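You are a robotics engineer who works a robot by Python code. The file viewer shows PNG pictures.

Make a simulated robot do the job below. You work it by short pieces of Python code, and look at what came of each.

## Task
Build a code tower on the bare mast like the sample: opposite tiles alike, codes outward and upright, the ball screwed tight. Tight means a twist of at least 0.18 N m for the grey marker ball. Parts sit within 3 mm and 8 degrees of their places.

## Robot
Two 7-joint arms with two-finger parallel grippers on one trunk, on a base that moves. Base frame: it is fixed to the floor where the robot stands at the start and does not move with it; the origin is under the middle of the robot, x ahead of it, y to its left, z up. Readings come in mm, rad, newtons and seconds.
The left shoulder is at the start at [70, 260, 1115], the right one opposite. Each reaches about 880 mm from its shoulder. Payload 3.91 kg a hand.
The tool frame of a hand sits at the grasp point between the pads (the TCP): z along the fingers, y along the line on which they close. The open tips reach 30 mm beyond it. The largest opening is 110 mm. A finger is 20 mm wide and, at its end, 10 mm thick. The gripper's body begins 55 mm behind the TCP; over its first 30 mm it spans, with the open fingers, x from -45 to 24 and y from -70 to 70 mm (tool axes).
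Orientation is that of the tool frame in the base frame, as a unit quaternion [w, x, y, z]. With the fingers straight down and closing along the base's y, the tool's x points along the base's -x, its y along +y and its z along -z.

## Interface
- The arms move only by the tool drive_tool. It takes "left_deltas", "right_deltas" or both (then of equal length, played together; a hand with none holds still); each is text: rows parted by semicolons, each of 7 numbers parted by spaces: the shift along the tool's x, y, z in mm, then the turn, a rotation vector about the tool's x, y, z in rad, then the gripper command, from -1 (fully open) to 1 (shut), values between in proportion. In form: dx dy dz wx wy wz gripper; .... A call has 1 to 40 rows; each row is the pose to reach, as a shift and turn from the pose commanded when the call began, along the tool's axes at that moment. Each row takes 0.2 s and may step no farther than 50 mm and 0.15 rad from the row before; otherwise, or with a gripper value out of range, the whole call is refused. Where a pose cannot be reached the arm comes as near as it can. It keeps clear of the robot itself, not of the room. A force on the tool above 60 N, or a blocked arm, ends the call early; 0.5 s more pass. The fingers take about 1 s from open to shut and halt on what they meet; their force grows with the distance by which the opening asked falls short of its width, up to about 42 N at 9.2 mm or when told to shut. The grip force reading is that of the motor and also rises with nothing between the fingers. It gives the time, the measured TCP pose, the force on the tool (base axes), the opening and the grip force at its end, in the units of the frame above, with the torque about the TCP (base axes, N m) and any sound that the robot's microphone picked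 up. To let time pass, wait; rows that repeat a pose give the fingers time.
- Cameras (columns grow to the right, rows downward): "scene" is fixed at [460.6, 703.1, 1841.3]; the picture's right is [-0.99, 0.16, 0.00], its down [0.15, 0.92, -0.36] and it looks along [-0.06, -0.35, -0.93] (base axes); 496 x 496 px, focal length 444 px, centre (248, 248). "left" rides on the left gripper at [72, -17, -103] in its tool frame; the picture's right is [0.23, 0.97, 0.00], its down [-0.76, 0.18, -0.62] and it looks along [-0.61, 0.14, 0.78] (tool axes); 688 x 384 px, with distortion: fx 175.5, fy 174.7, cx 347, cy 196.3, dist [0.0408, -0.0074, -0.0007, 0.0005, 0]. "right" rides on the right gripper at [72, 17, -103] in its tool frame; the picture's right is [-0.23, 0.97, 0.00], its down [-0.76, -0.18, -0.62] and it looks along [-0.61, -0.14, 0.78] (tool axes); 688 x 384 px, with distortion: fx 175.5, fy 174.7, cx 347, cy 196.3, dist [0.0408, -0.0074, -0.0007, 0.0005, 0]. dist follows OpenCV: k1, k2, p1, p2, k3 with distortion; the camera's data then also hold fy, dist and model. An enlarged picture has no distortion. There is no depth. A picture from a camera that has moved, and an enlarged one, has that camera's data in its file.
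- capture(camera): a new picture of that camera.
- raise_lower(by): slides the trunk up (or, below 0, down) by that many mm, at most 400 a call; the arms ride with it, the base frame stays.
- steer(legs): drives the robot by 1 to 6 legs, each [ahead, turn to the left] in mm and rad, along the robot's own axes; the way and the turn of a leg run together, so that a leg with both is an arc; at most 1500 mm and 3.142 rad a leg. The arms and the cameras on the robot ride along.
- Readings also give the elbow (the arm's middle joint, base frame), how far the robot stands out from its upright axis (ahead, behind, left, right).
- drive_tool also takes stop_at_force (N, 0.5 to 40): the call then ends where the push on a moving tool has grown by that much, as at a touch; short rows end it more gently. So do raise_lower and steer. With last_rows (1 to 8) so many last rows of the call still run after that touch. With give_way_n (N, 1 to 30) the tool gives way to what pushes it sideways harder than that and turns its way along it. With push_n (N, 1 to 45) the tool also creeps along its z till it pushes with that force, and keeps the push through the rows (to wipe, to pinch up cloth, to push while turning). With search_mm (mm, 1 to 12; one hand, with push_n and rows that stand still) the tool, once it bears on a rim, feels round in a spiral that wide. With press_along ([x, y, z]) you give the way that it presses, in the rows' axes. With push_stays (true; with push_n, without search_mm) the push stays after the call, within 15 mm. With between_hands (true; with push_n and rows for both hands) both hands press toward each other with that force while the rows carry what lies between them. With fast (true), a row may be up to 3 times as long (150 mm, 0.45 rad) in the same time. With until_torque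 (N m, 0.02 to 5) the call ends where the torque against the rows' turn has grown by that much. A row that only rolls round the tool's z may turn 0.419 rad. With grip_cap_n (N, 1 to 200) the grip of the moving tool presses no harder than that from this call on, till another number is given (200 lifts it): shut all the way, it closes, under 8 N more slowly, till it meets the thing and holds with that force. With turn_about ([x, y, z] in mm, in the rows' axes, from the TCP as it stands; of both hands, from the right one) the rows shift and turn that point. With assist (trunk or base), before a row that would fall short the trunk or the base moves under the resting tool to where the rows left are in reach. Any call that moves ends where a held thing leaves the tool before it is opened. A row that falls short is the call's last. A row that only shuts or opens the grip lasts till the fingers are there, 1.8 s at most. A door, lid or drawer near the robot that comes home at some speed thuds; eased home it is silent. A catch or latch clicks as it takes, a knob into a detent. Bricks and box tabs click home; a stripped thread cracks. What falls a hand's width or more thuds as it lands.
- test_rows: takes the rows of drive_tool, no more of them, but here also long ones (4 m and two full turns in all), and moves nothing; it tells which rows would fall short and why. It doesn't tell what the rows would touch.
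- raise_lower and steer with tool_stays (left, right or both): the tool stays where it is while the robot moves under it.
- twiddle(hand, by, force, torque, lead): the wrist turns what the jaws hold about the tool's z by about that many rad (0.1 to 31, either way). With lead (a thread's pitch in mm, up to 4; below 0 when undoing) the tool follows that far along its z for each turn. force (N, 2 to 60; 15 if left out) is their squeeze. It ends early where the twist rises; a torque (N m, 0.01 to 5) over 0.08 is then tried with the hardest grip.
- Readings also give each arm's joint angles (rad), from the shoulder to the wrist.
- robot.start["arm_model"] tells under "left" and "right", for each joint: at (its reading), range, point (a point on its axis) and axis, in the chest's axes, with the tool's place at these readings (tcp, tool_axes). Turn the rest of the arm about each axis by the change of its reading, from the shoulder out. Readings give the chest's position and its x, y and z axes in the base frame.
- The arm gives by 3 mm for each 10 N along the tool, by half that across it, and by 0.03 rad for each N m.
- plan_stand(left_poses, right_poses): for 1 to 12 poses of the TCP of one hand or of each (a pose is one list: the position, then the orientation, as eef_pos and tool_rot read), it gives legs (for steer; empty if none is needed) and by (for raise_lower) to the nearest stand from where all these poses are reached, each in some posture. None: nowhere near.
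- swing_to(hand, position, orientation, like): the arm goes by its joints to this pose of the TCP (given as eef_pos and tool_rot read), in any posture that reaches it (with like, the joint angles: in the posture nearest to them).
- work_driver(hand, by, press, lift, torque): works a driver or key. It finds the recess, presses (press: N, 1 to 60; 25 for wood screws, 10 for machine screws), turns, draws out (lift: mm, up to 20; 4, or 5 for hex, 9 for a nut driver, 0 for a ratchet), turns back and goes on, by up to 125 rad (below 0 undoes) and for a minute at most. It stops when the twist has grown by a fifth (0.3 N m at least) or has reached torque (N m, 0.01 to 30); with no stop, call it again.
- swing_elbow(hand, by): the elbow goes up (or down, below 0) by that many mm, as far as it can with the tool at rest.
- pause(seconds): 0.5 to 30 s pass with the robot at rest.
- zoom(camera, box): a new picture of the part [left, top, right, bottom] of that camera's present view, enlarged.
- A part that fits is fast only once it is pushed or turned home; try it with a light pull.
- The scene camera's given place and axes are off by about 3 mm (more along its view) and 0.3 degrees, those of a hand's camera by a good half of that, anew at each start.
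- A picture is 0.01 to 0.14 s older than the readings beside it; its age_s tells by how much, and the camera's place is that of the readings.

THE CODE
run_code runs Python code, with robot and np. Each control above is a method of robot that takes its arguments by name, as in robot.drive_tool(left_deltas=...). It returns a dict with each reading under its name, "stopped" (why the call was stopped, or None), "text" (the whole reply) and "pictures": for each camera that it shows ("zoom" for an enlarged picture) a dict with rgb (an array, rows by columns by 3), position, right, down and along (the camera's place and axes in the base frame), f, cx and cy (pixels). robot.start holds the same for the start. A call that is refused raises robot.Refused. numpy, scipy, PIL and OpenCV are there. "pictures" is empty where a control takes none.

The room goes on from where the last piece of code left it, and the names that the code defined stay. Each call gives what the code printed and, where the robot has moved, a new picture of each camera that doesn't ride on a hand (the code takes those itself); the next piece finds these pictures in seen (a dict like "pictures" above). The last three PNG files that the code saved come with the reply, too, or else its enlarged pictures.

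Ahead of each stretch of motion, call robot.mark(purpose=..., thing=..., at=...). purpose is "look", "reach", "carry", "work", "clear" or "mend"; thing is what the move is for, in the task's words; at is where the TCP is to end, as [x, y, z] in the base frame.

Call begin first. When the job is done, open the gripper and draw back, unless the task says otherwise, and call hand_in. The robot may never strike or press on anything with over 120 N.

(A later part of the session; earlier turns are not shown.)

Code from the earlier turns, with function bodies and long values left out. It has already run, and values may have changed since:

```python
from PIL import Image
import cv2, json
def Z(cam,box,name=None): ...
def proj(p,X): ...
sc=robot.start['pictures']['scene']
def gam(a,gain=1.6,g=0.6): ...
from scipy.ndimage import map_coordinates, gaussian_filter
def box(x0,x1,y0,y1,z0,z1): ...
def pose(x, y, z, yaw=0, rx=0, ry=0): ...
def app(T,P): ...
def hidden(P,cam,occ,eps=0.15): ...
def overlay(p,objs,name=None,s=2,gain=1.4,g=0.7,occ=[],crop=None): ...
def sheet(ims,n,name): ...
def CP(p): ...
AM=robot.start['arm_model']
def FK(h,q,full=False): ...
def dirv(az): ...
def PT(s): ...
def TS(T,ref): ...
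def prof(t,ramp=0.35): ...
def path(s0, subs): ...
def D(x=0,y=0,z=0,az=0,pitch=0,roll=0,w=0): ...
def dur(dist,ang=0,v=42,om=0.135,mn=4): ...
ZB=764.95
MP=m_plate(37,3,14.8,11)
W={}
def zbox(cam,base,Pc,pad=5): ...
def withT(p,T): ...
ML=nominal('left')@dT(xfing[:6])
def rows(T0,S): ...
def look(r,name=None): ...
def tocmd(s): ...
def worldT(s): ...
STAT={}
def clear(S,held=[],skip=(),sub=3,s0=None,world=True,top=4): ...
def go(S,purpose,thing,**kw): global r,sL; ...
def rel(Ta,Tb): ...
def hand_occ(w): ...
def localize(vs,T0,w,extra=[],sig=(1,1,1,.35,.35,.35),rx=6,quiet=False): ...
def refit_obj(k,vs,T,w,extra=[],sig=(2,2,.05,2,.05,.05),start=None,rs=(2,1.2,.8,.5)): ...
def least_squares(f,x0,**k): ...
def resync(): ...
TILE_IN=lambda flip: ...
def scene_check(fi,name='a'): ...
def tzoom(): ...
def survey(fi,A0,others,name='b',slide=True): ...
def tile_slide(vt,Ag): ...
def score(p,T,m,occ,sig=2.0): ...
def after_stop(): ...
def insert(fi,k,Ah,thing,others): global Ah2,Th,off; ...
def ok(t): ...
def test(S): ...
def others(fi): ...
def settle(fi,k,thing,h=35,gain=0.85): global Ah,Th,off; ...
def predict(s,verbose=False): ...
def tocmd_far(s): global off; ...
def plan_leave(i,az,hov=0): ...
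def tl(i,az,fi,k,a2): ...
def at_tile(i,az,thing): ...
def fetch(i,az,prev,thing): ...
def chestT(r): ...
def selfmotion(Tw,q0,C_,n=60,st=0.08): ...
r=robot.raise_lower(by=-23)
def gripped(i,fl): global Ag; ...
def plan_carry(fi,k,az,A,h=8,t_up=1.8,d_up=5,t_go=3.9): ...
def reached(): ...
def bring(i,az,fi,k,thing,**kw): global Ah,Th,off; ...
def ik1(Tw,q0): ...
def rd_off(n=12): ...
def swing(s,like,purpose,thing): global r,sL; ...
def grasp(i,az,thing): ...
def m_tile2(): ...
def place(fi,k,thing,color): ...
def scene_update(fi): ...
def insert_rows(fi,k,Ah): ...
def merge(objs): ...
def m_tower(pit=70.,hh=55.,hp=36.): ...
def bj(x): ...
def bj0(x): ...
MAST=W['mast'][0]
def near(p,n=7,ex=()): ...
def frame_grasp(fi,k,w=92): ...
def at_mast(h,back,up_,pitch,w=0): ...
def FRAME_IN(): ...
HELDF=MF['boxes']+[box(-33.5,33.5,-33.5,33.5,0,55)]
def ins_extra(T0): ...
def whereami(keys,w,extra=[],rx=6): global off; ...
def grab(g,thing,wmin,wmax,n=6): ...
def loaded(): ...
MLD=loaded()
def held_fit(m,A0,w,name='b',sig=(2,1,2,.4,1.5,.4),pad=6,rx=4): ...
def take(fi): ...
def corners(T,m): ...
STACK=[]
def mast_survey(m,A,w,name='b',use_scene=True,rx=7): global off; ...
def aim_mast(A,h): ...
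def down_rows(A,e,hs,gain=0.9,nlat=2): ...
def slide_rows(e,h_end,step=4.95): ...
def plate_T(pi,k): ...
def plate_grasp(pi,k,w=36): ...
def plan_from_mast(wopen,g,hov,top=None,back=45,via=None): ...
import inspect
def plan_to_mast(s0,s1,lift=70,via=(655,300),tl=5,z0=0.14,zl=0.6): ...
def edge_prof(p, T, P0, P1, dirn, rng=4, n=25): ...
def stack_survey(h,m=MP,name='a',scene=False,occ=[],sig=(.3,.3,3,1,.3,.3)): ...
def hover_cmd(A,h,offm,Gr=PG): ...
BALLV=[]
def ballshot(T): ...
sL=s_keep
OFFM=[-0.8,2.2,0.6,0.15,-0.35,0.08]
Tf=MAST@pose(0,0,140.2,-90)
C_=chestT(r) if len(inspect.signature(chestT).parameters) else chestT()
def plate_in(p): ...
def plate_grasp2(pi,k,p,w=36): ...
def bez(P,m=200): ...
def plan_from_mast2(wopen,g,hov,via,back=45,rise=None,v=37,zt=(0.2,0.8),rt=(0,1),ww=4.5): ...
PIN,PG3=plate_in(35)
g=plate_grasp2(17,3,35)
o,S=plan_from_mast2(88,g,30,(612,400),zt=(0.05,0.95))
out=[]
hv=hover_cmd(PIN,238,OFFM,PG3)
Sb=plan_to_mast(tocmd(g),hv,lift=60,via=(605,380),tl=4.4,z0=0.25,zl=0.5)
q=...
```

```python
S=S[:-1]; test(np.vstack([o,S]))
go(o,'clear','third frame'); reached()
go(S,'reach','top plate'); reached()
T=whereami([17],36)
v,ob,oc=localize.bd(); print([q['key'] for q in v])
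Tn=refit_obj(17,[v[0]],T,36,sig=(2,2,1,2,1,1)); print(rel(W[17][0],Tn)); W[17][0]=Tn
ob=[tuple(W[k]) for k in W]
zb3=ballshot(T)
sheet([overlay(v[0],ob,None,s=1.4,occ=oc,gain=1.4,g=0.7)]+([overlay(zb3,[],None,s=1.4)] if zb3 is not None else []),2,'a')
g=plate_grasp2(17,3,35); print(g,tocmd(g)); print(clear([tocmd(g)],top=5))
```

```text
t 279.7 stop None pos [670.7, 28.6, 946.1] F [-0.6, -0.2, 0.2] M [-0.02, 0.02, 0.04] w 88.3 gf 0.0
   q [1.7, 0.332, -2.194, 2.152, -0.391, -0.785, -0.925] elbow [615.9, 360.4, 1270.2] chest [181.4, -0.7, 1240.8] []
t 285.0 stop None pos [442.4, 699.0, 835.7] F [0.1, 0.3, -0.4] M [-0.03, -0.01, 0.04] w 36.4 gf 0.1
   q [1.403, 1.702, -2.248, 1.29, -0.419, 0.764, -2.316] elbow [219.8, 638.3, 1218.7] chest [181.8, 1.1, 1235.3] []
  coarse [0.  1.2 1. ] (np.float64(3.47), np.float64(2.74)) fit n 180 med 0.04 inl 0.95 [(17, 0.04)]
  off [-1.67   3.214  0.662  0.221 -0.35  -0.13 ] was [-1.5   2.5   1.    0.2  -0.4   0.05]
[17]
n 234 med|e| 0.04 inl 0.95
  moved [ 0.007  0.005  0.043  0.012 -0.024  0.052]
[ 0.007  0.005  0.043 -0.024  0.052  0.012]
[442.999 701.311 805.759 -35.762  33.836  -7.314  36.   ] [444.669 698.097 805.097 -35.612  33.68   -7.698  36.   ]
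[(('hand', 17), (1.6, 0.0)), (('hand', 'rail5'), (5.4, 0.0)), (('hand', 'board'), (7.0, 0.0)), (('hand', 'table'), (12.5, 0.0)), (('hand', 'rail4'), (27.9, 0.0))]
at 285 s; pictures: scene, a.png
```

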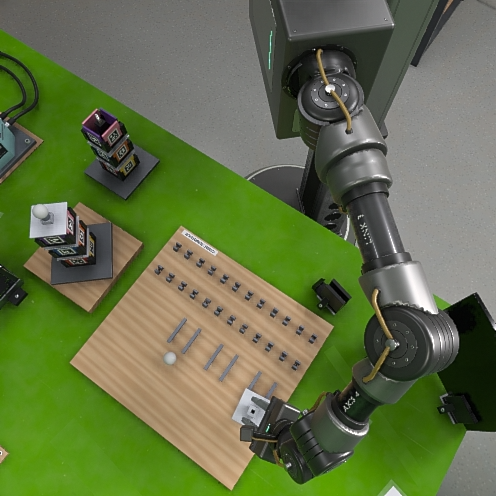

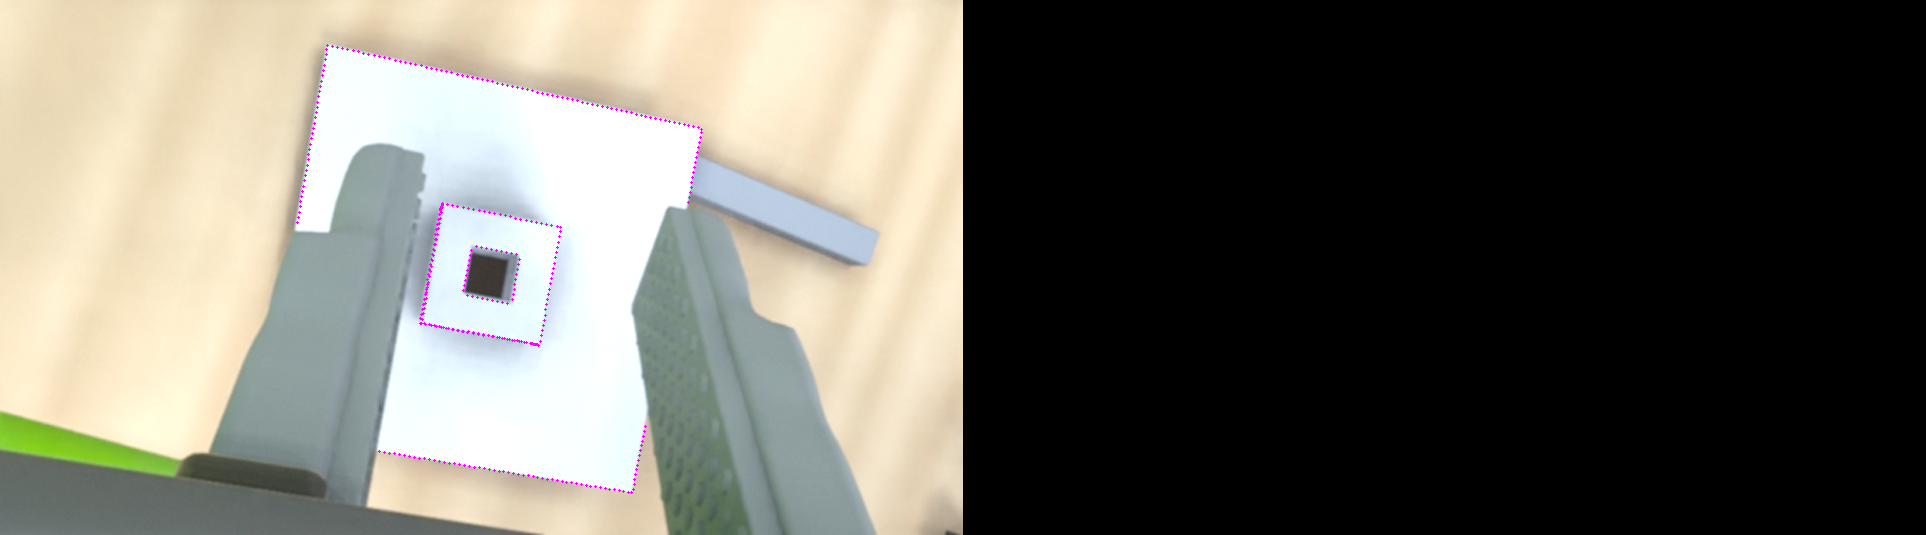

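```python
grab(g,'top plate',18,24,n=4)
Ap=held_fit(MP,PIN,r['left_grip_width']+1,name='b')
W17=W.pop(17)
OFFM=[-0.7,1.8,0.2,0.2,-0.35,0.05]
hv=hover_cmd(Ap,237,OFFM,PG3); print(hv)
S=plan_to_mast(sL,hv,lift=60,via=(590,385),tl=4.6,z0=0.3,zl=0.48)
Sw=S.copy(); Sw[:,6]=22
print(np.round(S[:,:6],1)); c=clear(Sw,held=[(Ap,MP['boxes'])],top=10); print(c); test(S)
```

```text
[(('hand', 17), (1.6, 3.0)), (('hand', 'rail5'), (5.4, 3.0)), (('hand', 'board'), (7.0, 3.0)), (('hand', 'table'), (12.5, 3.0))]
t 286.8 stop None pos [443.7, 696.6, 807.2] F [0.7, 0.4, 3.5] M [-0.01, -0.02, 0.01] w 21.1 gf 41.4
   q [1.206, 1.613, -2.3, 1.248, -0.066, 0.78, -2.11] elbow [249.7, 639.1, 1217.4] chest [181.6, -0.6, 1237.4] []
  in hand [-0.072 -0.206 -0.903 -0.044 -0.233 -0.299] sd [0.063 0.075 0.091 0.174 0.158 0.047] n 302 med 0.03 inl 0.99
[ 695.686    6.985 1041.976  -43.497   34.651   -0.342    0.   ]
[[ 444.7  698.1  807.2  -35.6   33.7   -7.7]
 [ 444.7  698.1  819.1  -35.6   33.7   -7.7]
 [ 444.7  698.1  839.4  -35.6   33.7   -7.7]
 [ 446.1  695.6  857.3  -35.6   33.7   -7.7]
 [ 452.7  684.2  864.6  -35.7   33.7   -7.6]
 [ 465.3  661.9  865.1  -36.    33.7   -7.4]
 [ 481.1  632.8  865.1  -36.3   33.8   -7. ]
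 [ 496.7  602.6  865.1  -36.8   33.8   -6.6]
 [ 511.7  572.1  865.1  -37.3   33.9   -6.1]
 [ 526.2  541.3  865.1  -37.9   34.    -5.6]
 [ 540.   510.2  865.2  -38.4   34.    -5.1]
 [ 553.4  479.   867.6  -39.    34.1   -4.6]
 [ 566.2  447.5  876.   -39.5   34.2   -4.1]
 [ 578.6  415.8  891.7  -40.1   34.2   -3.6]
 [ 590.4  383.9  913.3  -40.6   34.3   -3. ]
 [ 601.7  351.9  937.1  -41.1   34.4   -2.5]
 [ 612.6  319.7  961.   -41.7   34.4   -2. ]
 [ 623.1  287.3  984.8  -42.2   34.5   -1.5]
 [ 633.1  254.8 1007.7  -42.7   34.6   -1.1]
 [ 642.7  222.2 1026.   -43.1   34.6   -0.7]
 [ 651.8  189.5 1037.1  -43.3   34.6   -0.5]
 [ 660.6  156.6 1041.5  -43.5   34.6   -0.4]
 [ 669.   123.7 1042.   -43.5   34.7   -0.3]
 [ 677.    90.6 1042.   -43.5   34.7   -0.3]
 [ 684.7   57.7 1042.   -43.5   34.7   -0.3]
 [ 690.9   29.5 1042.   -43.5   34.7   -0.3]
 [ 694.5   12.6 1042.   -43.5   34.7   -0.3]
 [ 695.6    7.2 1042.   -43.5   34.7   -0.3]
 [ 695.7    7.  1042.   -43.5   34.7   -0.3]]
[(('load', 'rail5'), (1.3, 0.0)), (('load', 'board'), (1.9, 0.0)), (('load', 'rail4'), (2.3, 0.0)), (('hand', 'rail5'), (6.6, 0.0)), (('load', 'table'), (7.4, 0.0)), (('hand', 'board'), (10.0, 0.0)), (('load', 'stud'), (11.4, 24.3)), (('hand', 'table'), (15.5, 0.0)), (('hand', 'stud'), (18.0, 26.3)), (('load', 'ball'), (25.7, 9.3))]
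at 287 s; pictures: scene, b.png
```

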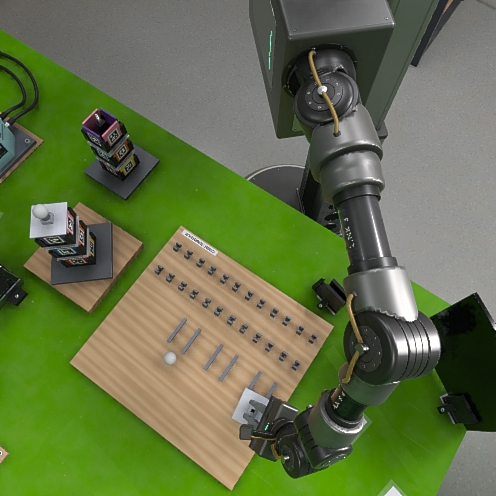

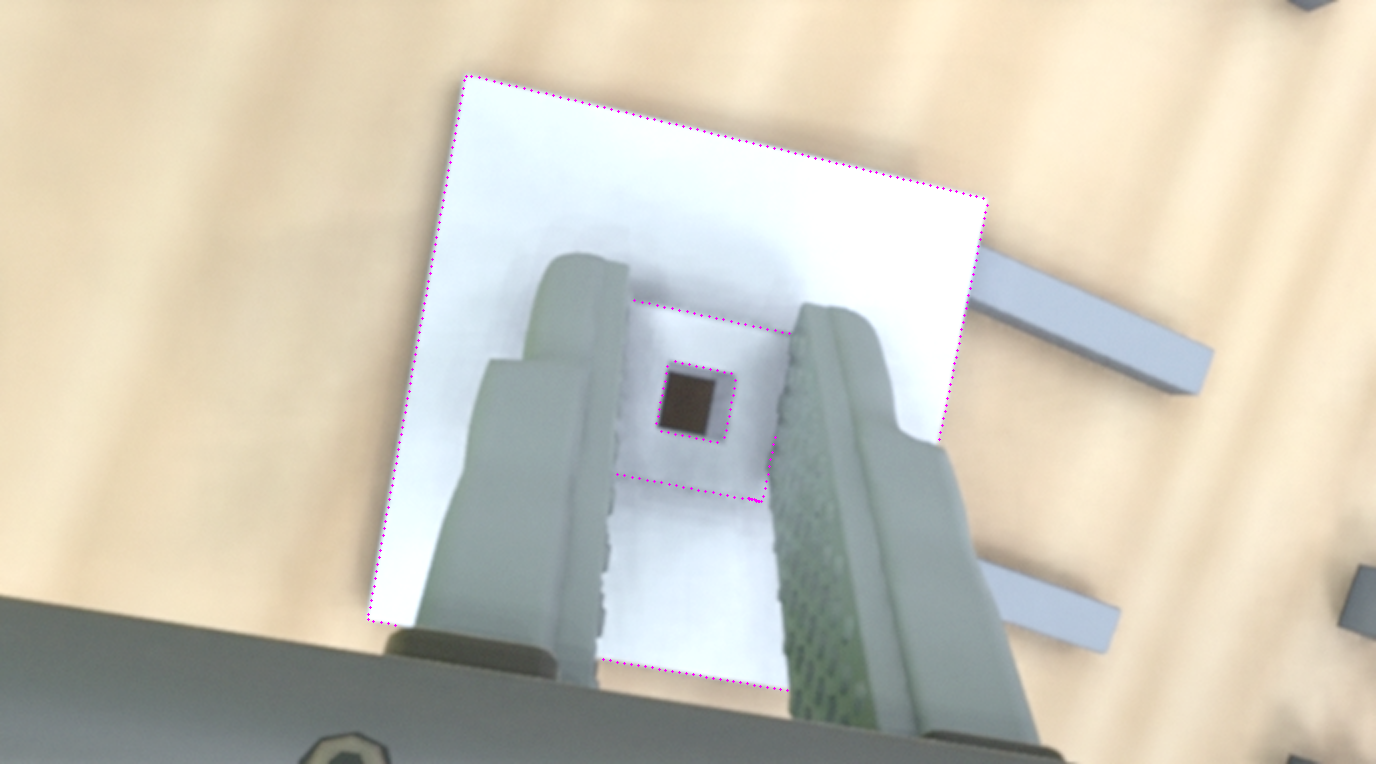

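```python
go(S,'carry','top plate'); reached()
Ap2=held_fit(MP,Ap,r['left_grip_width']+1,name='a'); print(rel(Ap,Ap2))
off=np.array(OFFM); T,e=mast_survey(MP,Ap2,22,rx=3,use_scene=False)
b=withT(look(r),ML); z=withT(zbox('left',b,app(Ap2,[[a,b_,c] for a in (-12,12) for b_ in (-12,12) for c in (0,15)]),pad=2),ML)
Image.fromarray(overlay(z,[(Ap2,MP)],None,s=2,gain=1.2,g=0.8)).save('c.png')
```

```text
t 292.8 stop None pos [692.6, 5.7, 1041.8] F [-0.7, 0.8, -1.0] M [0.01, -0.01, 0.0] w 21.1 gf 42.2
   q [1.721, 0.293, -1.665, 2.037, -1.107, -0.393, -0.639] elbow [616.8, 341.2, 1293.8] chest [181.8, 0.1, 1239.4] []
  in hand [ 0.138 -0.034  0.483  0.079  0.28   0.083] sd [0.053 0.072 0.093 0.167 0.14  0.049] n 308 med 0.03 inl 0.99
[ 0.04  -0.007  0.483  0.079  0.28   0.083]
  coarse [-0.9 -2.3  0. ] (np.float64(3.46), np.float64(3.18))
  n 1844 med 0.19 inl 0.81 [(0, 0, 306, 0.21), (0, 2, 165, 0.19), (0, 3, 84, 0.23), (0, 4, 148, 0.13), (0, 5, 89, 0.25), (0, 6, 245, 0.16), (1, 1, 91, 0.56), (2, 7, 189, 0.16), (3, 1, 442, 0.19), (4, 0, 85, 0.19)]
  off [-0.818  0.326 -1.127  0.196 -0.404  0.017] was [-0.7   1.8   0.2   0.2  -0.35  0.05]
on the mast axes [  1.001  -1.138 236.163   0.113   0.238   0.05 ]
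at 293 s; pictures: scene, a.png, b.png, c.png
```

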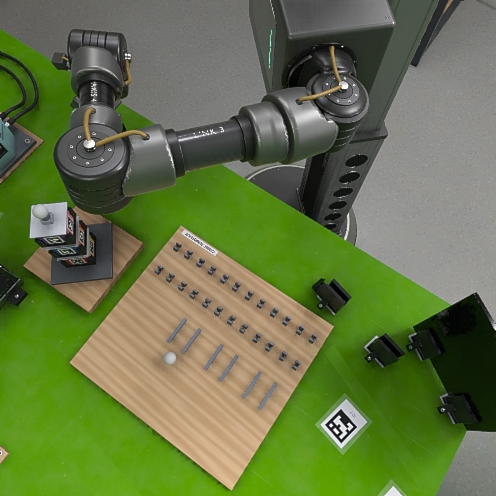

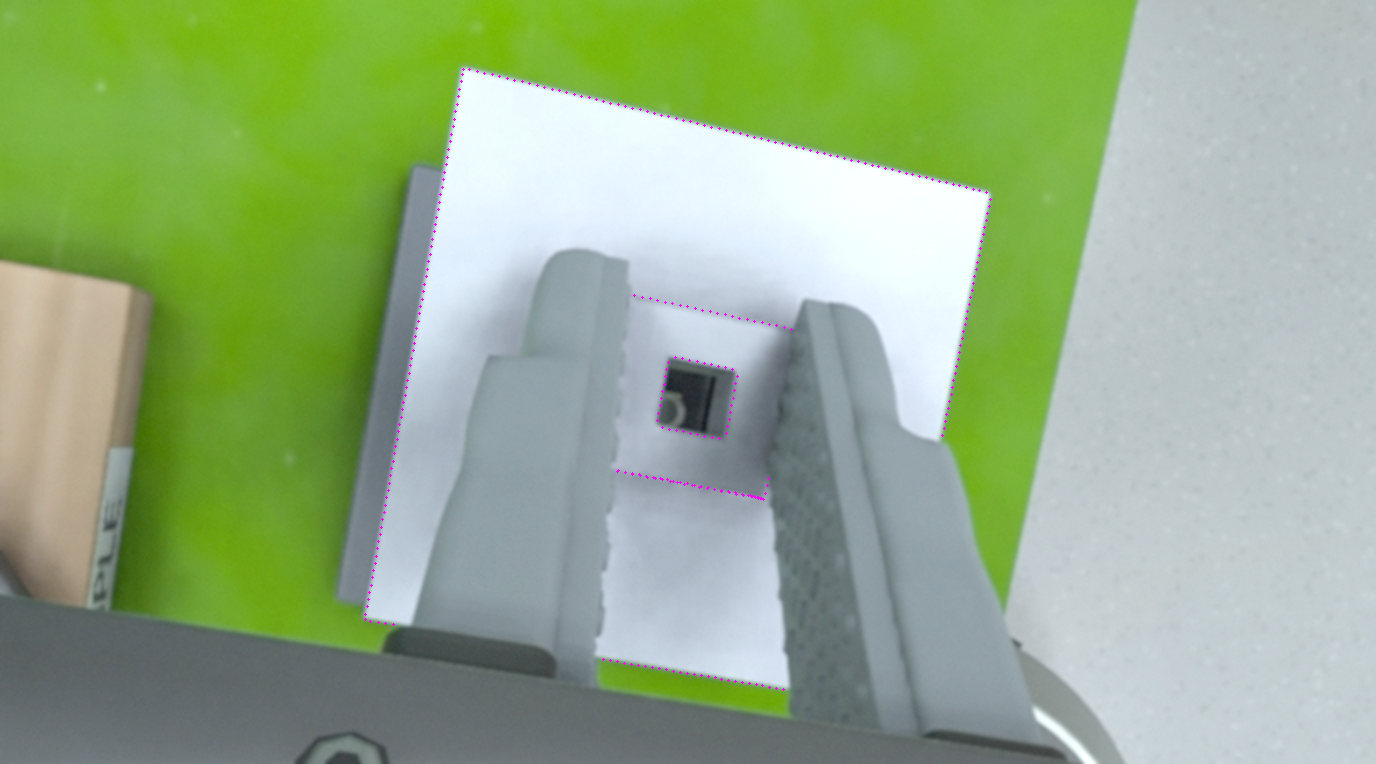

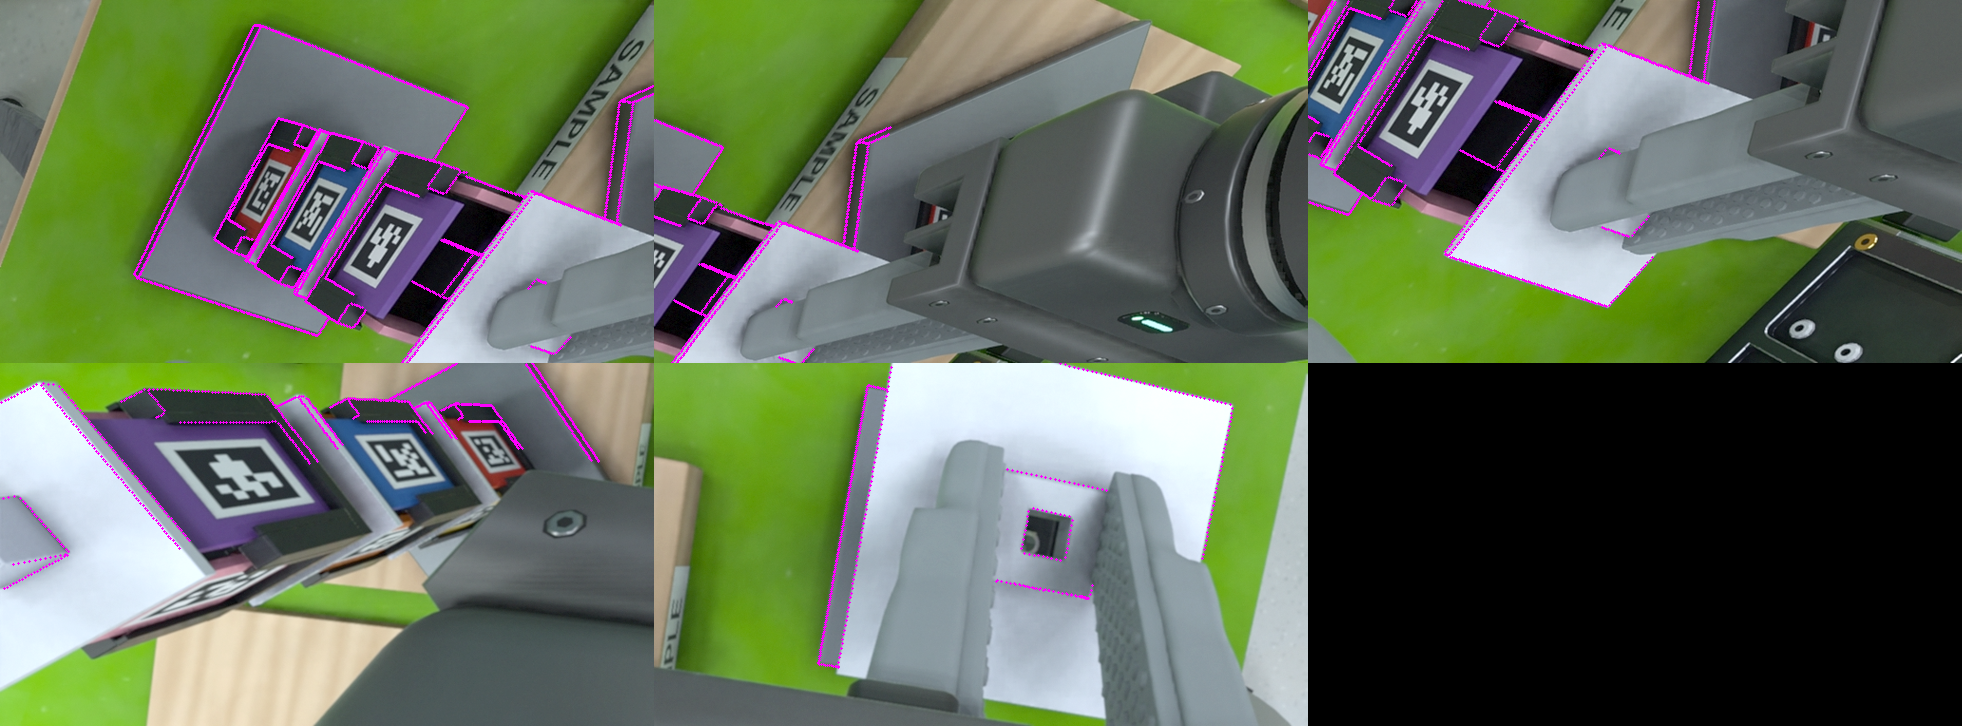

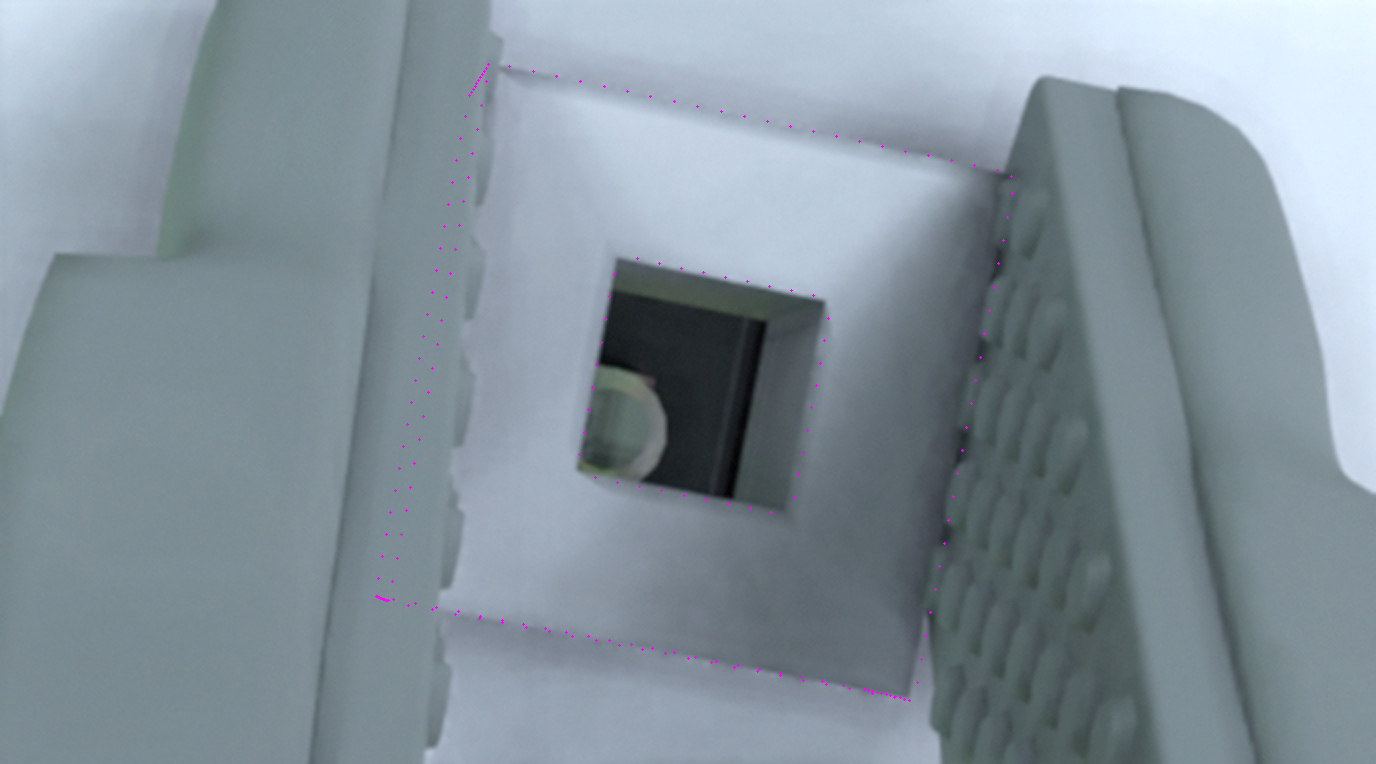

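```python
def on_plane(p,uv,T,zl):
    d=np.array(p['along'])+(uv[0]-p['cx'])/p['f']*np.array(p['right'])+(uv[1]-p['cy'])/p['f']*np.array(p['down']); Ti=np.linalg.inv(T)
    o_=app(Ti,[p['position']])[0]; d=Ti[:3,:3]@d; return o_+d*(zl-o_[2])/d[2]
for uv in ((606/2,424/2),(667/2,428/2),(608/2,364/2)): print(on_plane(z,uv,Ap2,-12.5))
hs=[234,231,228,225.5,223,220,215.5,211.5,208.5,206,203.5,200.5,198,196.3,195.3,194.6]
S=down_rows(Ap2,e,hs,gain=0.6,nlat=3); print(np.round(S[[0,2,-1]],2)); test(S)
```

```text
[ -0.92    0.766 -12.5  ]
[ -0.533  -2.19  -12.5  ]
[  1.932   1.214 -12.5  ]
[[ 695.69    7.32 1039.8   -43.51   34.7    -0.36    0.  ]
 [ 695.69    7.99 1033.77  -43.53   34.79   -0.41    0.  ]
 [ 695.69    7.99 1000.37  -43.53   34.79   -0.41    0.  ]]
at 293 s; pictures: scene
```

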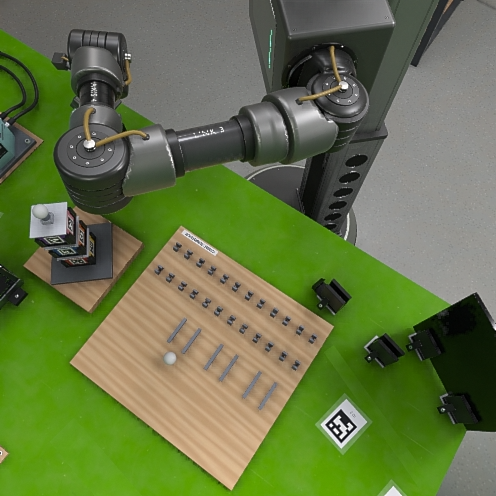

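```python
hs=[234,231,228,225.5,223,220,215.5,211.5,208.5,206,203.5,200.5,197.5,195.5,194.3,193.7]
S=down_rows(Ap2,e,hs,gain=0.55,nlat=3); test(S)
go(S,'carry','top plate',stop_at_force=5); after_stop()
T,e=mast_survey(MP,Ap2,22,rx=2,use_scene=False,name='b')
b=withT(look(r),ML); z=withT(zbox('left',b,app(Ap2,[[a,b_,c] for a in (-12,12) for b_ in (-12,12) for c in (0,30)]),pad=2),ML)
Image.fromarray(overlay(z,[(Ap2,MP)],None,s=2,gain=1.2,g=0.8)).save('c.png')
```

```text
t 296.4 stop None pos [694.0, 5.8, 1001.8] F [-1.6, -0.4, 0.3] M [-0.02, 0.01, -0.01] w 21.1 gf 41.6
   q [1.642, 0.297, -1.717, 2.018, -1.045, -0.476, -0.705] elbow [622.5, 340.3, 1261.1] chest [181.2, 0.6, 1240.0] []
  coarse [-0.6  0.1  3. ] (np.float64(3.45), np.float64(3.0))
  n 1699 med 0.22 inl 0.71 [(0, 0, 334, 0.27), (0, 2, 166, 0.18), (0, 3, 85, 0.24), (0, 4, 145, 0.13), (0, 5, 90, 0.2), (0, 6, 167, 0.15), (1, 1, 31, 0.11), (2, 7, 176, 0.09), (3, 1, 426, 0.44), (4, 0, 79, 0.12)]
  off [-0.666  0.652  0.952  0.375 -0.399  0.02 ] was [-0.818  0.326 -1.127  0.196 -0.404  0.017]
on the mast axes [  0.256  -0.094 195.738   0.176   0.234   0.026]
at 296 s; pictures: scene, b.png, c.png
```

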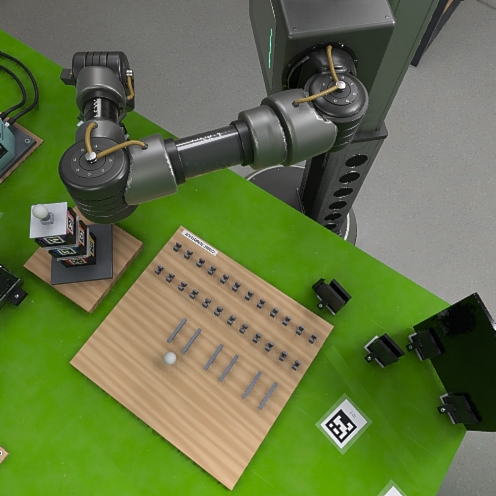

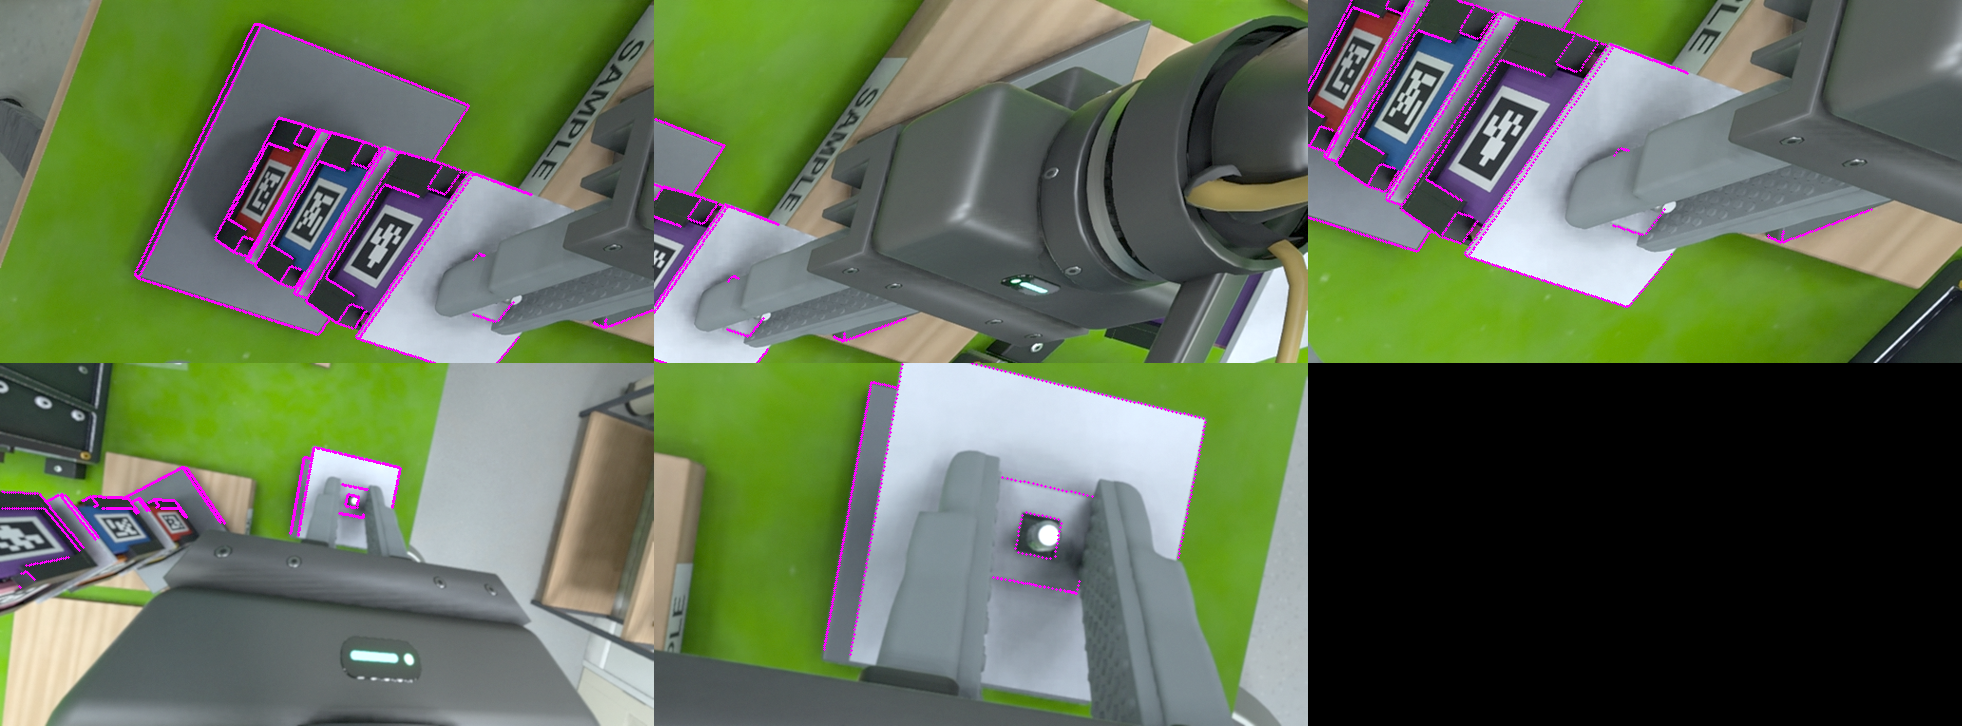

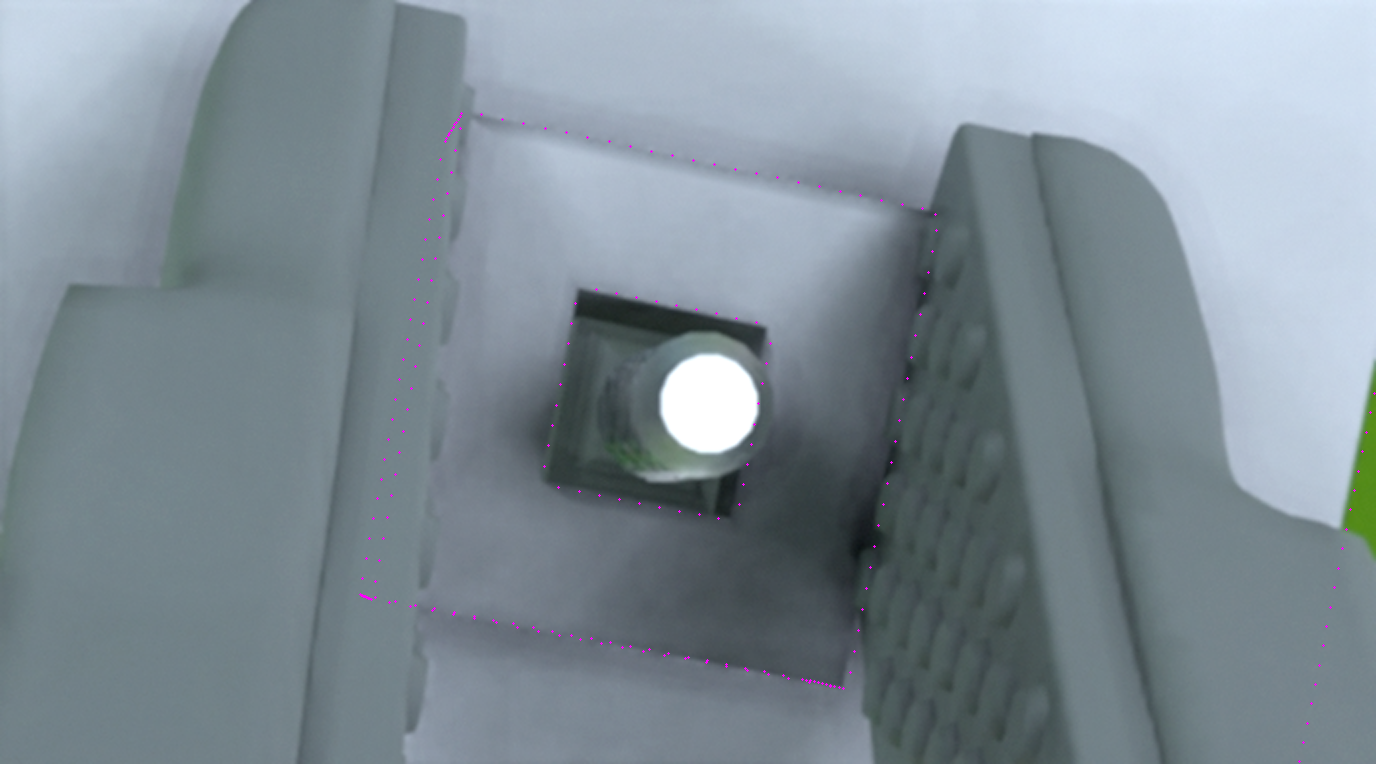

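```python
def circ3(c,n,R,m=90):
    n=np.array(n,float)/np.linalg.norm(n); a=np.cross(n,[0.3,0.1,1] if abs(n[2])<0.9 else [1,0,0]); a/=np.linalg.norm(a); b=np.cross(n,a); t=np.linspace(0,2*np.pi,m,endpoint=False)
    return c+R*(np.cos(t)[:,None]*a+np.sin(t)[:,None]*b)
def limb(p,c,R,m=90):
    v=c-np.array(p['position']); d=np.linalg.norm(v); return circ3(c-v*R*R/d/d,v,R*np.sqrt(1-R*R/d/d),m)
def edge_pts(p,uv,nrm,rng):
    img=gaussian_filter(p['rgb'].astype(float),(1,1,0)); ds=np.arange(-rng,rng+.01,.25); H,Wd=img.shape[:2]; out=[];st=[]
    for q,n in zip(uv,nrm):
        X=q+ds[:,None]*n
        if X[:,0].min()<1 or X[:,1].min()<1 or X[:,0].max()>Wd-2 or X[:,1].max()>H-2: out.append([np.nan]*2); st.append(0); continue
        pr=np.stack([map_coordinates(img[...,k],[X[:,1],X[:,0]],order=1) for k in range(3)],1); gr=np.linalg.norm(np.gradient(gaussian_filter(pr,(2,0)),axis=0),axis=1)*4
        i=gr.argmax(); ok_=0<i<len(ds)-1; out.append(X[i] if ok_ else [np.nan]*2); st.append(gr[i])
    return np.array(out),np.array(st)
def pixdir(p,uv):
    d=np.array(p['along'])+((uv[:,0]-p['cx'])/p['f'])[:,None]*np.array(p['right'])+((uv[:,1]-p['cy'])/p['f'])[:,None]*np.array(p['down']); return d/np.linalg.norm(d,axis=1)[:,None]
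def sphere_fit(vs,c0,R0,sig=(5,5,5,1),rs=(2.5,1.2,.6),occ=[],thr=2):
    x0=np.r_[c0,R0]; x=x0.copy(); sig=np.array(sig,float)
    for rr_ in rs:
        M=[]
        for p in vs:
            L=limb(p,x[:3],x[3]); 
            if occ: L=L[~hidden(L,np.array(p['position']),occ)]
            uv=proj(p,L); n=proj(p,L+(L-x[:3])*0.02)-uv; n/=np.linalg.norm(n,axis=1)[:,None]; sc_=p['f']/((x[:3]-p['position'])@p['along'])
            q,st=edge_pts(p,uv,n,max(2,rr_*sc_)); k=~np.isnan(q[:,0])&(st>thr); M.append((np.array(p['position']),pixdir(p,q[k]),q[k]))
        def res(y,split=False):
            out=[np.linalg.norm(np.cross(y[:3]-o_,d),axis=1)-y[3] for o_,d,_ in M]
            if split: return out
            e=np.concatenate(out)/(0.1*max(1,rr_)); return np.r_[np.sign(e)*np.sqrt(np.log1p(e*e))*0.5,(y-x0)/sig]
        x=least_squares(res,x).x
    print('  sphere',np.round(x,2),[(len(e),round(float(np.median(np.abs(e))),2)) for e in res(x,True)]); sphere_fit.M=M; return x
def draw(p,Ps,s=2,gain=1.2,g=0.8):
    im=cv2.resize(gam(p['rgb'],gain,g),None,fx=s,fy=s,interpolation=cv2.INTER_CUBIC)
    for P in Ps:
        for u,v in (proj(p,P)+0.5)*s-0.5: cv2.circle(im,(int(round(u)),int(round(v))),1,(255,0,255),-1)
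    return im
c0=np.array([619.2,548.5,792.5])
zsb=CP(zbox('scene',CP(sc),c0+np.array([[a,b_,c] for a in (-18,18) for b_ in (-18,18) for c in (-28,16)]),pad=4))
print(len(BALLV))
xb_=sphere_fit([BALLV[0],BALLV[1],zsb],c0,15)
ims=[draw(p,[limb(p,xb_[:3],xb_[3]),circ3(np.r_[xb_[:2],ZB],[0,0,1],8)],s=0.95) for p in (BALLV[0],BALLV[1],zsb)]
sheet(ims,3,'a'); print(np.round(W['sample'][0][:3,3],1))
```

```text
2
  sphere [619.73 548.7  791.77  14.9 ] [(90, 0.07), (87, 0.32), (90, 0.08)]
[811.8 253.1 794.9]
at 296 s; pictures: a.png
```

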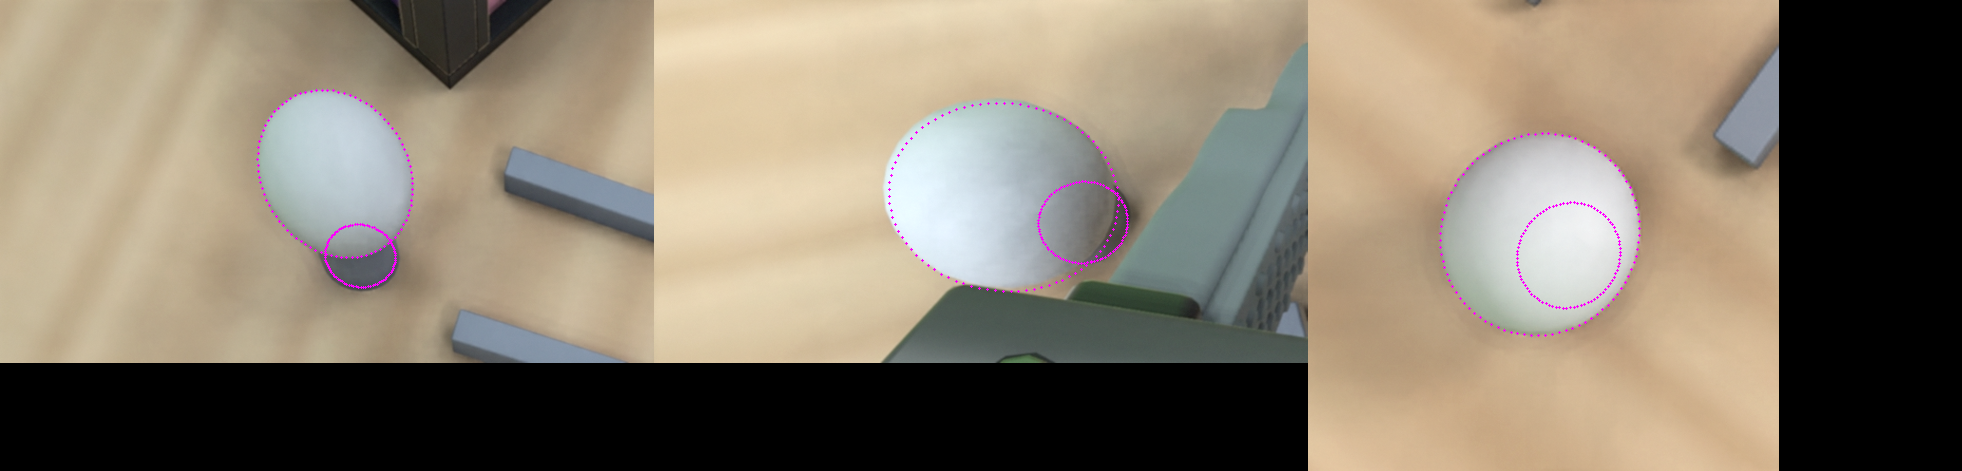

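```python
BC=np.array([619.7,548.7,792.0]); Tpl=MAST@pose(0,0,195.3,-90); STACK.append((Tpl,MP)); STAT['s5']=[Tpl,MP['boxes']]
print(np.round(AM['left']['axis'],2)); print(np.round(AM['left']['point'],0)); print(AM['left']['tcp'],np.round(AM['left']['tool_axes'],2),AM['left']['at'])
```

```text
[[ 0.   -1.   -0.  ]
 [ 0.95  0.   -0.3 ]
 [-0.21 -0.71 -0.67]
 [ 0.    0.69 -0.72]
 [-0.57 -0.59 -0.57]
 [-0.72  0.7   0.  ]
 [ 0.   -0.    1.  ]]
[[ 70. 188.   0.]
 [ 70. 260.   0.]
 [ 94. 340.  77.]
 [180. 523. 251.]
 [388. 445. 177.]
 [419. 476. 113.]
 [419. 476.  58.]]
[418.8, 476.3, -77.4] [[-1. -0.  0.]
 [-0.  1.  0.]
 [ 0.  0. -1.]] [-0.30543, 2.35497, 0.22078, 1.96751, -1.07233, 0.60074, 2.33926]
at 296 s; pictures: none, as the robot has not moved
```

```python
BZ=19.0  # ball centre along the tool's z
HUB=MAST[2,3]+210.2
def s_ball(az,hgap): return np.array([MAST[0,3],MAST[1,3],HUB+hgap+27+BZ,az,0,0,0])
qn_=np.array(r['left_joint angles'])
for dz in (0,80,160):
    C_=chestT(r); C_[2,3]+=dz
    for nm,s in (('mast hi',s_ball(-44,24)),('mast lo',s_ball(-44,0)),('ball',np.array([*BC[:2],BC[2]+BZ,-44,0,0,0]))):
        q0=qn_ if nm!='ball' else np.array([1.2,1.3,-2.1,1.5,-0.5,0.2,-1.8])
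        out=selfmotion(PT(s),q0,C_); L=out[-1][::-1]+out[1][1:]; good=[l for l in L if l[2]>0]
        print(dz,nm,len(good))
        if good:
            for l in (good[0],max(good,key=lambda l:l[2]),good[-1]): print('    ',np.round(l[0],2),np.round(l[1].ravel()),round(l[2],2))
C_=chestT(r)
```

```text
0 mast hi 21
     [ 2.29 -0.26 -2.56  1.62 -0.35  0.64 -0.41] [ 541.  148. 1457.] 0.01
     [ 2.02 -0.06 -2.04  1.53 -1.09  0.47 -0.74] [ 596.  210. 1390.] 0.34
     [ 1.83 -0.02 -1.73  1.45 -1.44  0.28 -0.88] [ 617.  224. 1334.] 0.02
0 mast lo 20
     [ 2.23 -0.25 -2.54  1.61 -0.4   0.59 -0.43] [ 554.  149. 1440.] 0.03
     [ 1.95 -0.06 -2.01  1.52 -1.13  0.4  -0.76] [ 606.  212. 1367.] 0.34
     [ 1.79 -0.02 -1.74  1.45 -1.42  0.24 -0.88] [ 621.  224. 1317.] 0.04
0 ball 28
     [ 1.72  1.05 -2.53  1.56 -0.74  0.09 -1.83] [ 457.  579. 1246.] 0.03
     [ 1.46  1.15 -2.05  1.52 -0.99 -0.02 -1.96] [ 429.  594. 1206.] 0.47
     [ 0.73  1.11 -0.86  1.41 -1.44 -0.32 -2.19] [ 393.  588. 1112.] 0.02
80 mast hi 21
     [ 2.1  -0.27 -2.56  1.59 -0.43  0.49 -0.46] [ 576.  144. 1479.] 0.01
     [ 1.82 -0.06 -2.01  1.49 -1.13  0.29 -0.79] [ 619.  210. 1400.] 0.33
     [ 1.63 -0.02 -1.69  1.4  -1.46  0.08 -0.92] [ 628.  224. 1340.] 0.01
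80 mast lo 20
     [ 2.03 -0.26 -2.54  1.56 -0.47  0.45 -0.48] [ 586.  146. 1458.] 0.02
     [ 1.77 -0.07 -2.04  1.47 -1.11  0.25 -0.79] [ 622.  208. 1383.] 0.33
     [ 1.59 -0.02 -1.71  1.39 -1.43  0.05 -0.93] [ 629.  223. 1323.] 0.03
80 ball 37
     [ 1.49  0.93 -2.55  1.38 -0.52  0.12 -1.8 ] [ 488.  554. 1274.] 0.01
     [ 1.2   1.05 -1.95  1.32 -0.85 -0.02 -2.04] [ 446.  575. 1233.] 0.61
     [ 0.45  0.86 -0.35  1.13 -1.45 -0.65 -2.54] [ 386.  542. 1104.] 0.02
160 mast hi 21
     [ 1.89 -0.27 -2.56  1.49 -0.5   0.38 -0.52] [ 601.  142. 1489.] 0.0
     [ 1.64 -0.08 -2.04  1.39 -1.11  0.15 -0.85] [ 626.  204. 1413.] 0.32
     [ 1.44 -0.03 -1.66  1.29 -1.45 -0.1  -1.02] [ 625.  220. 1348.] 0.02
160 mast lo 21
     [ 1.82 -0.27 -2.55  1.45 -0.54  0.35 -0.56] [ 607.  144. 1465.] 0.01
     [ 1.57 -0.08 -2.02  1.34 -1.13  0.1  -0.9 ] [ 626.  204. 1388.] 0.32
     [ 1.37 -0.03 -1.64  1.24 -1.45 -0.17 -1.07] [ 621.  218. 1324.] 0.01
160 ball 41
     [ 1.23  0.8  -2.53  1.11 -0.36  0.2  -1.76] [ 503.  520. 1284.] 0.04
     [ 0.96  0.91 -1.83  1.03 -0.75  0.03 -2.15] [ 457.  540. 1247.] 0.72
     [ 0.38  0.69 -0.14  0.85 -1.18 -0.82 -2.99] [ 389.  497. 1137.] 0.01
at 296 s; pictures: none, as the robot has not moved
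```

```python
STAT['ball']=[pose(BC[0],BC[1],ZB),[box(-15,15,-15,15,12,42),box(-8.5,8.5,-8.5,8.5,0,12)]]
off=np.array([-1.5,2.5,1.0,0.15,-0.35,0.0])
g=np.array([BC[0],BC[1],BC[2]+BZ,30,0,0,44.])
s_keep=sL.copy(); sL=sL+D(z=0.5)
o,S=plan_from_mast2(36,g,33,(645,290),back=25,rise=42,zt=(0.15,0.85),rt=(0.05,0.95)); sL=s_keep
print(np.round(S,1)); print(clear(S,s0=o,top=6)); print(clear([tocmd(g)],top=4)); test(np.vstack([o,S,tocmd(g)]))
hvb=s_ball(120,26)-np.r_[off[:3],0,0,0,0]
Sb=plan_to_mast(tocmd(g),hvb,lift=50,via=(648,290),tl=4.4,z0=0.1,zl=0.62); print(len(Sb))
print(robot.test_rows(left_deltas=rows(PT(sL),np.vstack([o,S[1::2],tocmd(g),Sb[2::2],Sb[-1],[Sb[-1]+D(z=-14,az=-a) for a in (0,45,90,135,180,230)]])))['text'])
```

```text
[[ 694.8    8.7 1002.   -43.5   34.8   -0.4   36. ]
 [ 690.1   13.2 1012.8  -43.5   34.8   -0.4   36. ]
 [ 683.1   20.3 1029.1  -43.5   34.8   -0.4   36. ]
 [ 677.1   34.3 1039.9  -43.4   34.7   -0.4   36. ]
 [ 672.5   62.2 1042.   -41.5   33.8   -0.4   36. ]
 [ 667.8   98.5 1040.9  -36.8   31.5   -0.4   36.7]
 [ 663.1  135.2 1033.6  -30.9   28.7   -0.3   38.7]
 [ 658.6  171.9 1019.5  -25.    25.9   -0.3   41.3]
 [ 654.2  208.6 1003.7  -19.1   23.1   -0.3   43.3]
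 [ 649.9  245.4  987.9  -13.2   20.3   -0.2   44. ]
 [ 645.9  282.2  972.1   -7.3   17.4   -0.2   44. ]
 [ 641.9  319.   956.3   -1.4   14.6   -0.1   44. ]
 [ 638.1  355.8  940.5    4.6   11.8   -0.1   44. ]
 [ 634.5  392.6  924.7   10.5    9.    -0.1   44. ]
 [ 631.1  429.4  908.8   16.4    6.1   -0.    44. ]
 [ 627.8  466.3  893.    22.3    3.3   -0.    44. ]
 [ 624.6  503.   877.2   27.3    0.9    0.    44. ]
 [ 622.2  532.8  861.5   29.7   -0.2    0.    44. ]
 [ 621.3  545.2  848.7   30.    -0.4    0.    44. ]
 [ 621.2  546.2  843.4   30.    -0.4    0.    44. ]
 [ 621.2  546.2  843.    30.    -0.4    0.    44. ]]
[(('hand', 's5'), (3.0, 0.0)), (('hand', 's4'), (6.1, 0.0)), (('hand', 'ball'), (7.3, 21.0)), (('hand', 'mast'), (13.2, 0.0)), (('hand', 'stud'), (14.2, 2.3))]
[(('hand', 'ball'), (1.9, 0.0)), (('hand', 'rail0'), (11.7, 0.0)), (('hand', 'board'), (16.0, 0.0)), (('hand', 'table'), (21.5, 0.0))]
23
every row is in reach
at 296 s; pictures: scene
```

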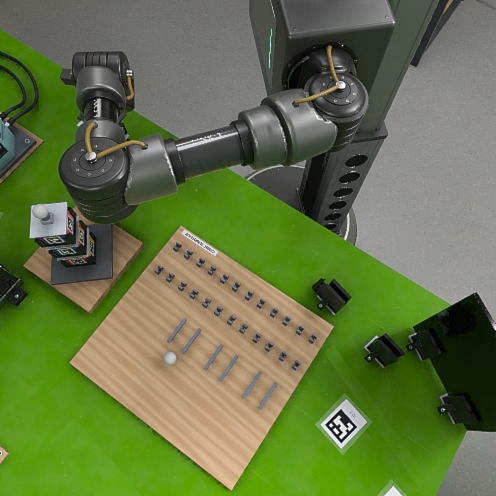

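```python
S=S[:-1]
o=sL.copy(); o[6]=36
go(o,'clear','top plate'); reached()
go(S,'reach','grey marker ball'); reached()
T0=worldT(sL); b=withT(look(r,'b'),T0@ML)
zb=withT(zbox('left',b,BC+np.array([[a,b_,c] for a in (-20,20) for b_ in (-20,20) for c in (-28,16)]),pad=4),T0@ML)
x=sphere_fit([zb],BC,14.95,sig=(5,5,5,0.03),rs=(4,2,1,.6),occ=[(T0,hand_occ(44))])
print('in tool',app(np.linalg.inv(T0),[x[:3]]),'expected',app(np.linalg.inv(T0),[BC]))
Image.fromarray(draw(zb,[limb(zb,x[:3],x[3]),circ3(x[:3]-[0,0,27],[0,0,1],8.5)])).save('a.png')
```

```text
t 296.9 stop None pos [694.3, 5.7, 1001.8] F [-0.2, -0.6, 0.4] M [0.03, -0.01, 0.0] w 36.1 gf 0.1
   q [1.642, 0.297, -1.717, 2.018, -1.045, -0.476, -0.705] elbow [622.5, 340.3, 1261.1] chest [181.4, 0.6, 1240.0] []
t 301.4 stop None pos [619.5, 546.8, 843.5] F [0.0, 0.5, 0.1] M [-0.02, 0.03, -0.01] w 43.4 gf 0.0
   q [1.541, 1.175, -2.042, 1.576, -1.073, -0.012, -0.648] elbow [423.6, 598.9, 1221.6] chest [181.7, 1.2, 1243.6] []
  sphere [617.94 547.51 791.59  14.95] [(90, 0.04)]
in tool [[-2.123  0.151 52.834]] expected [[ 0.    0.   52.42]]
at 301 s; pictures: scene, b.png, a.png
```

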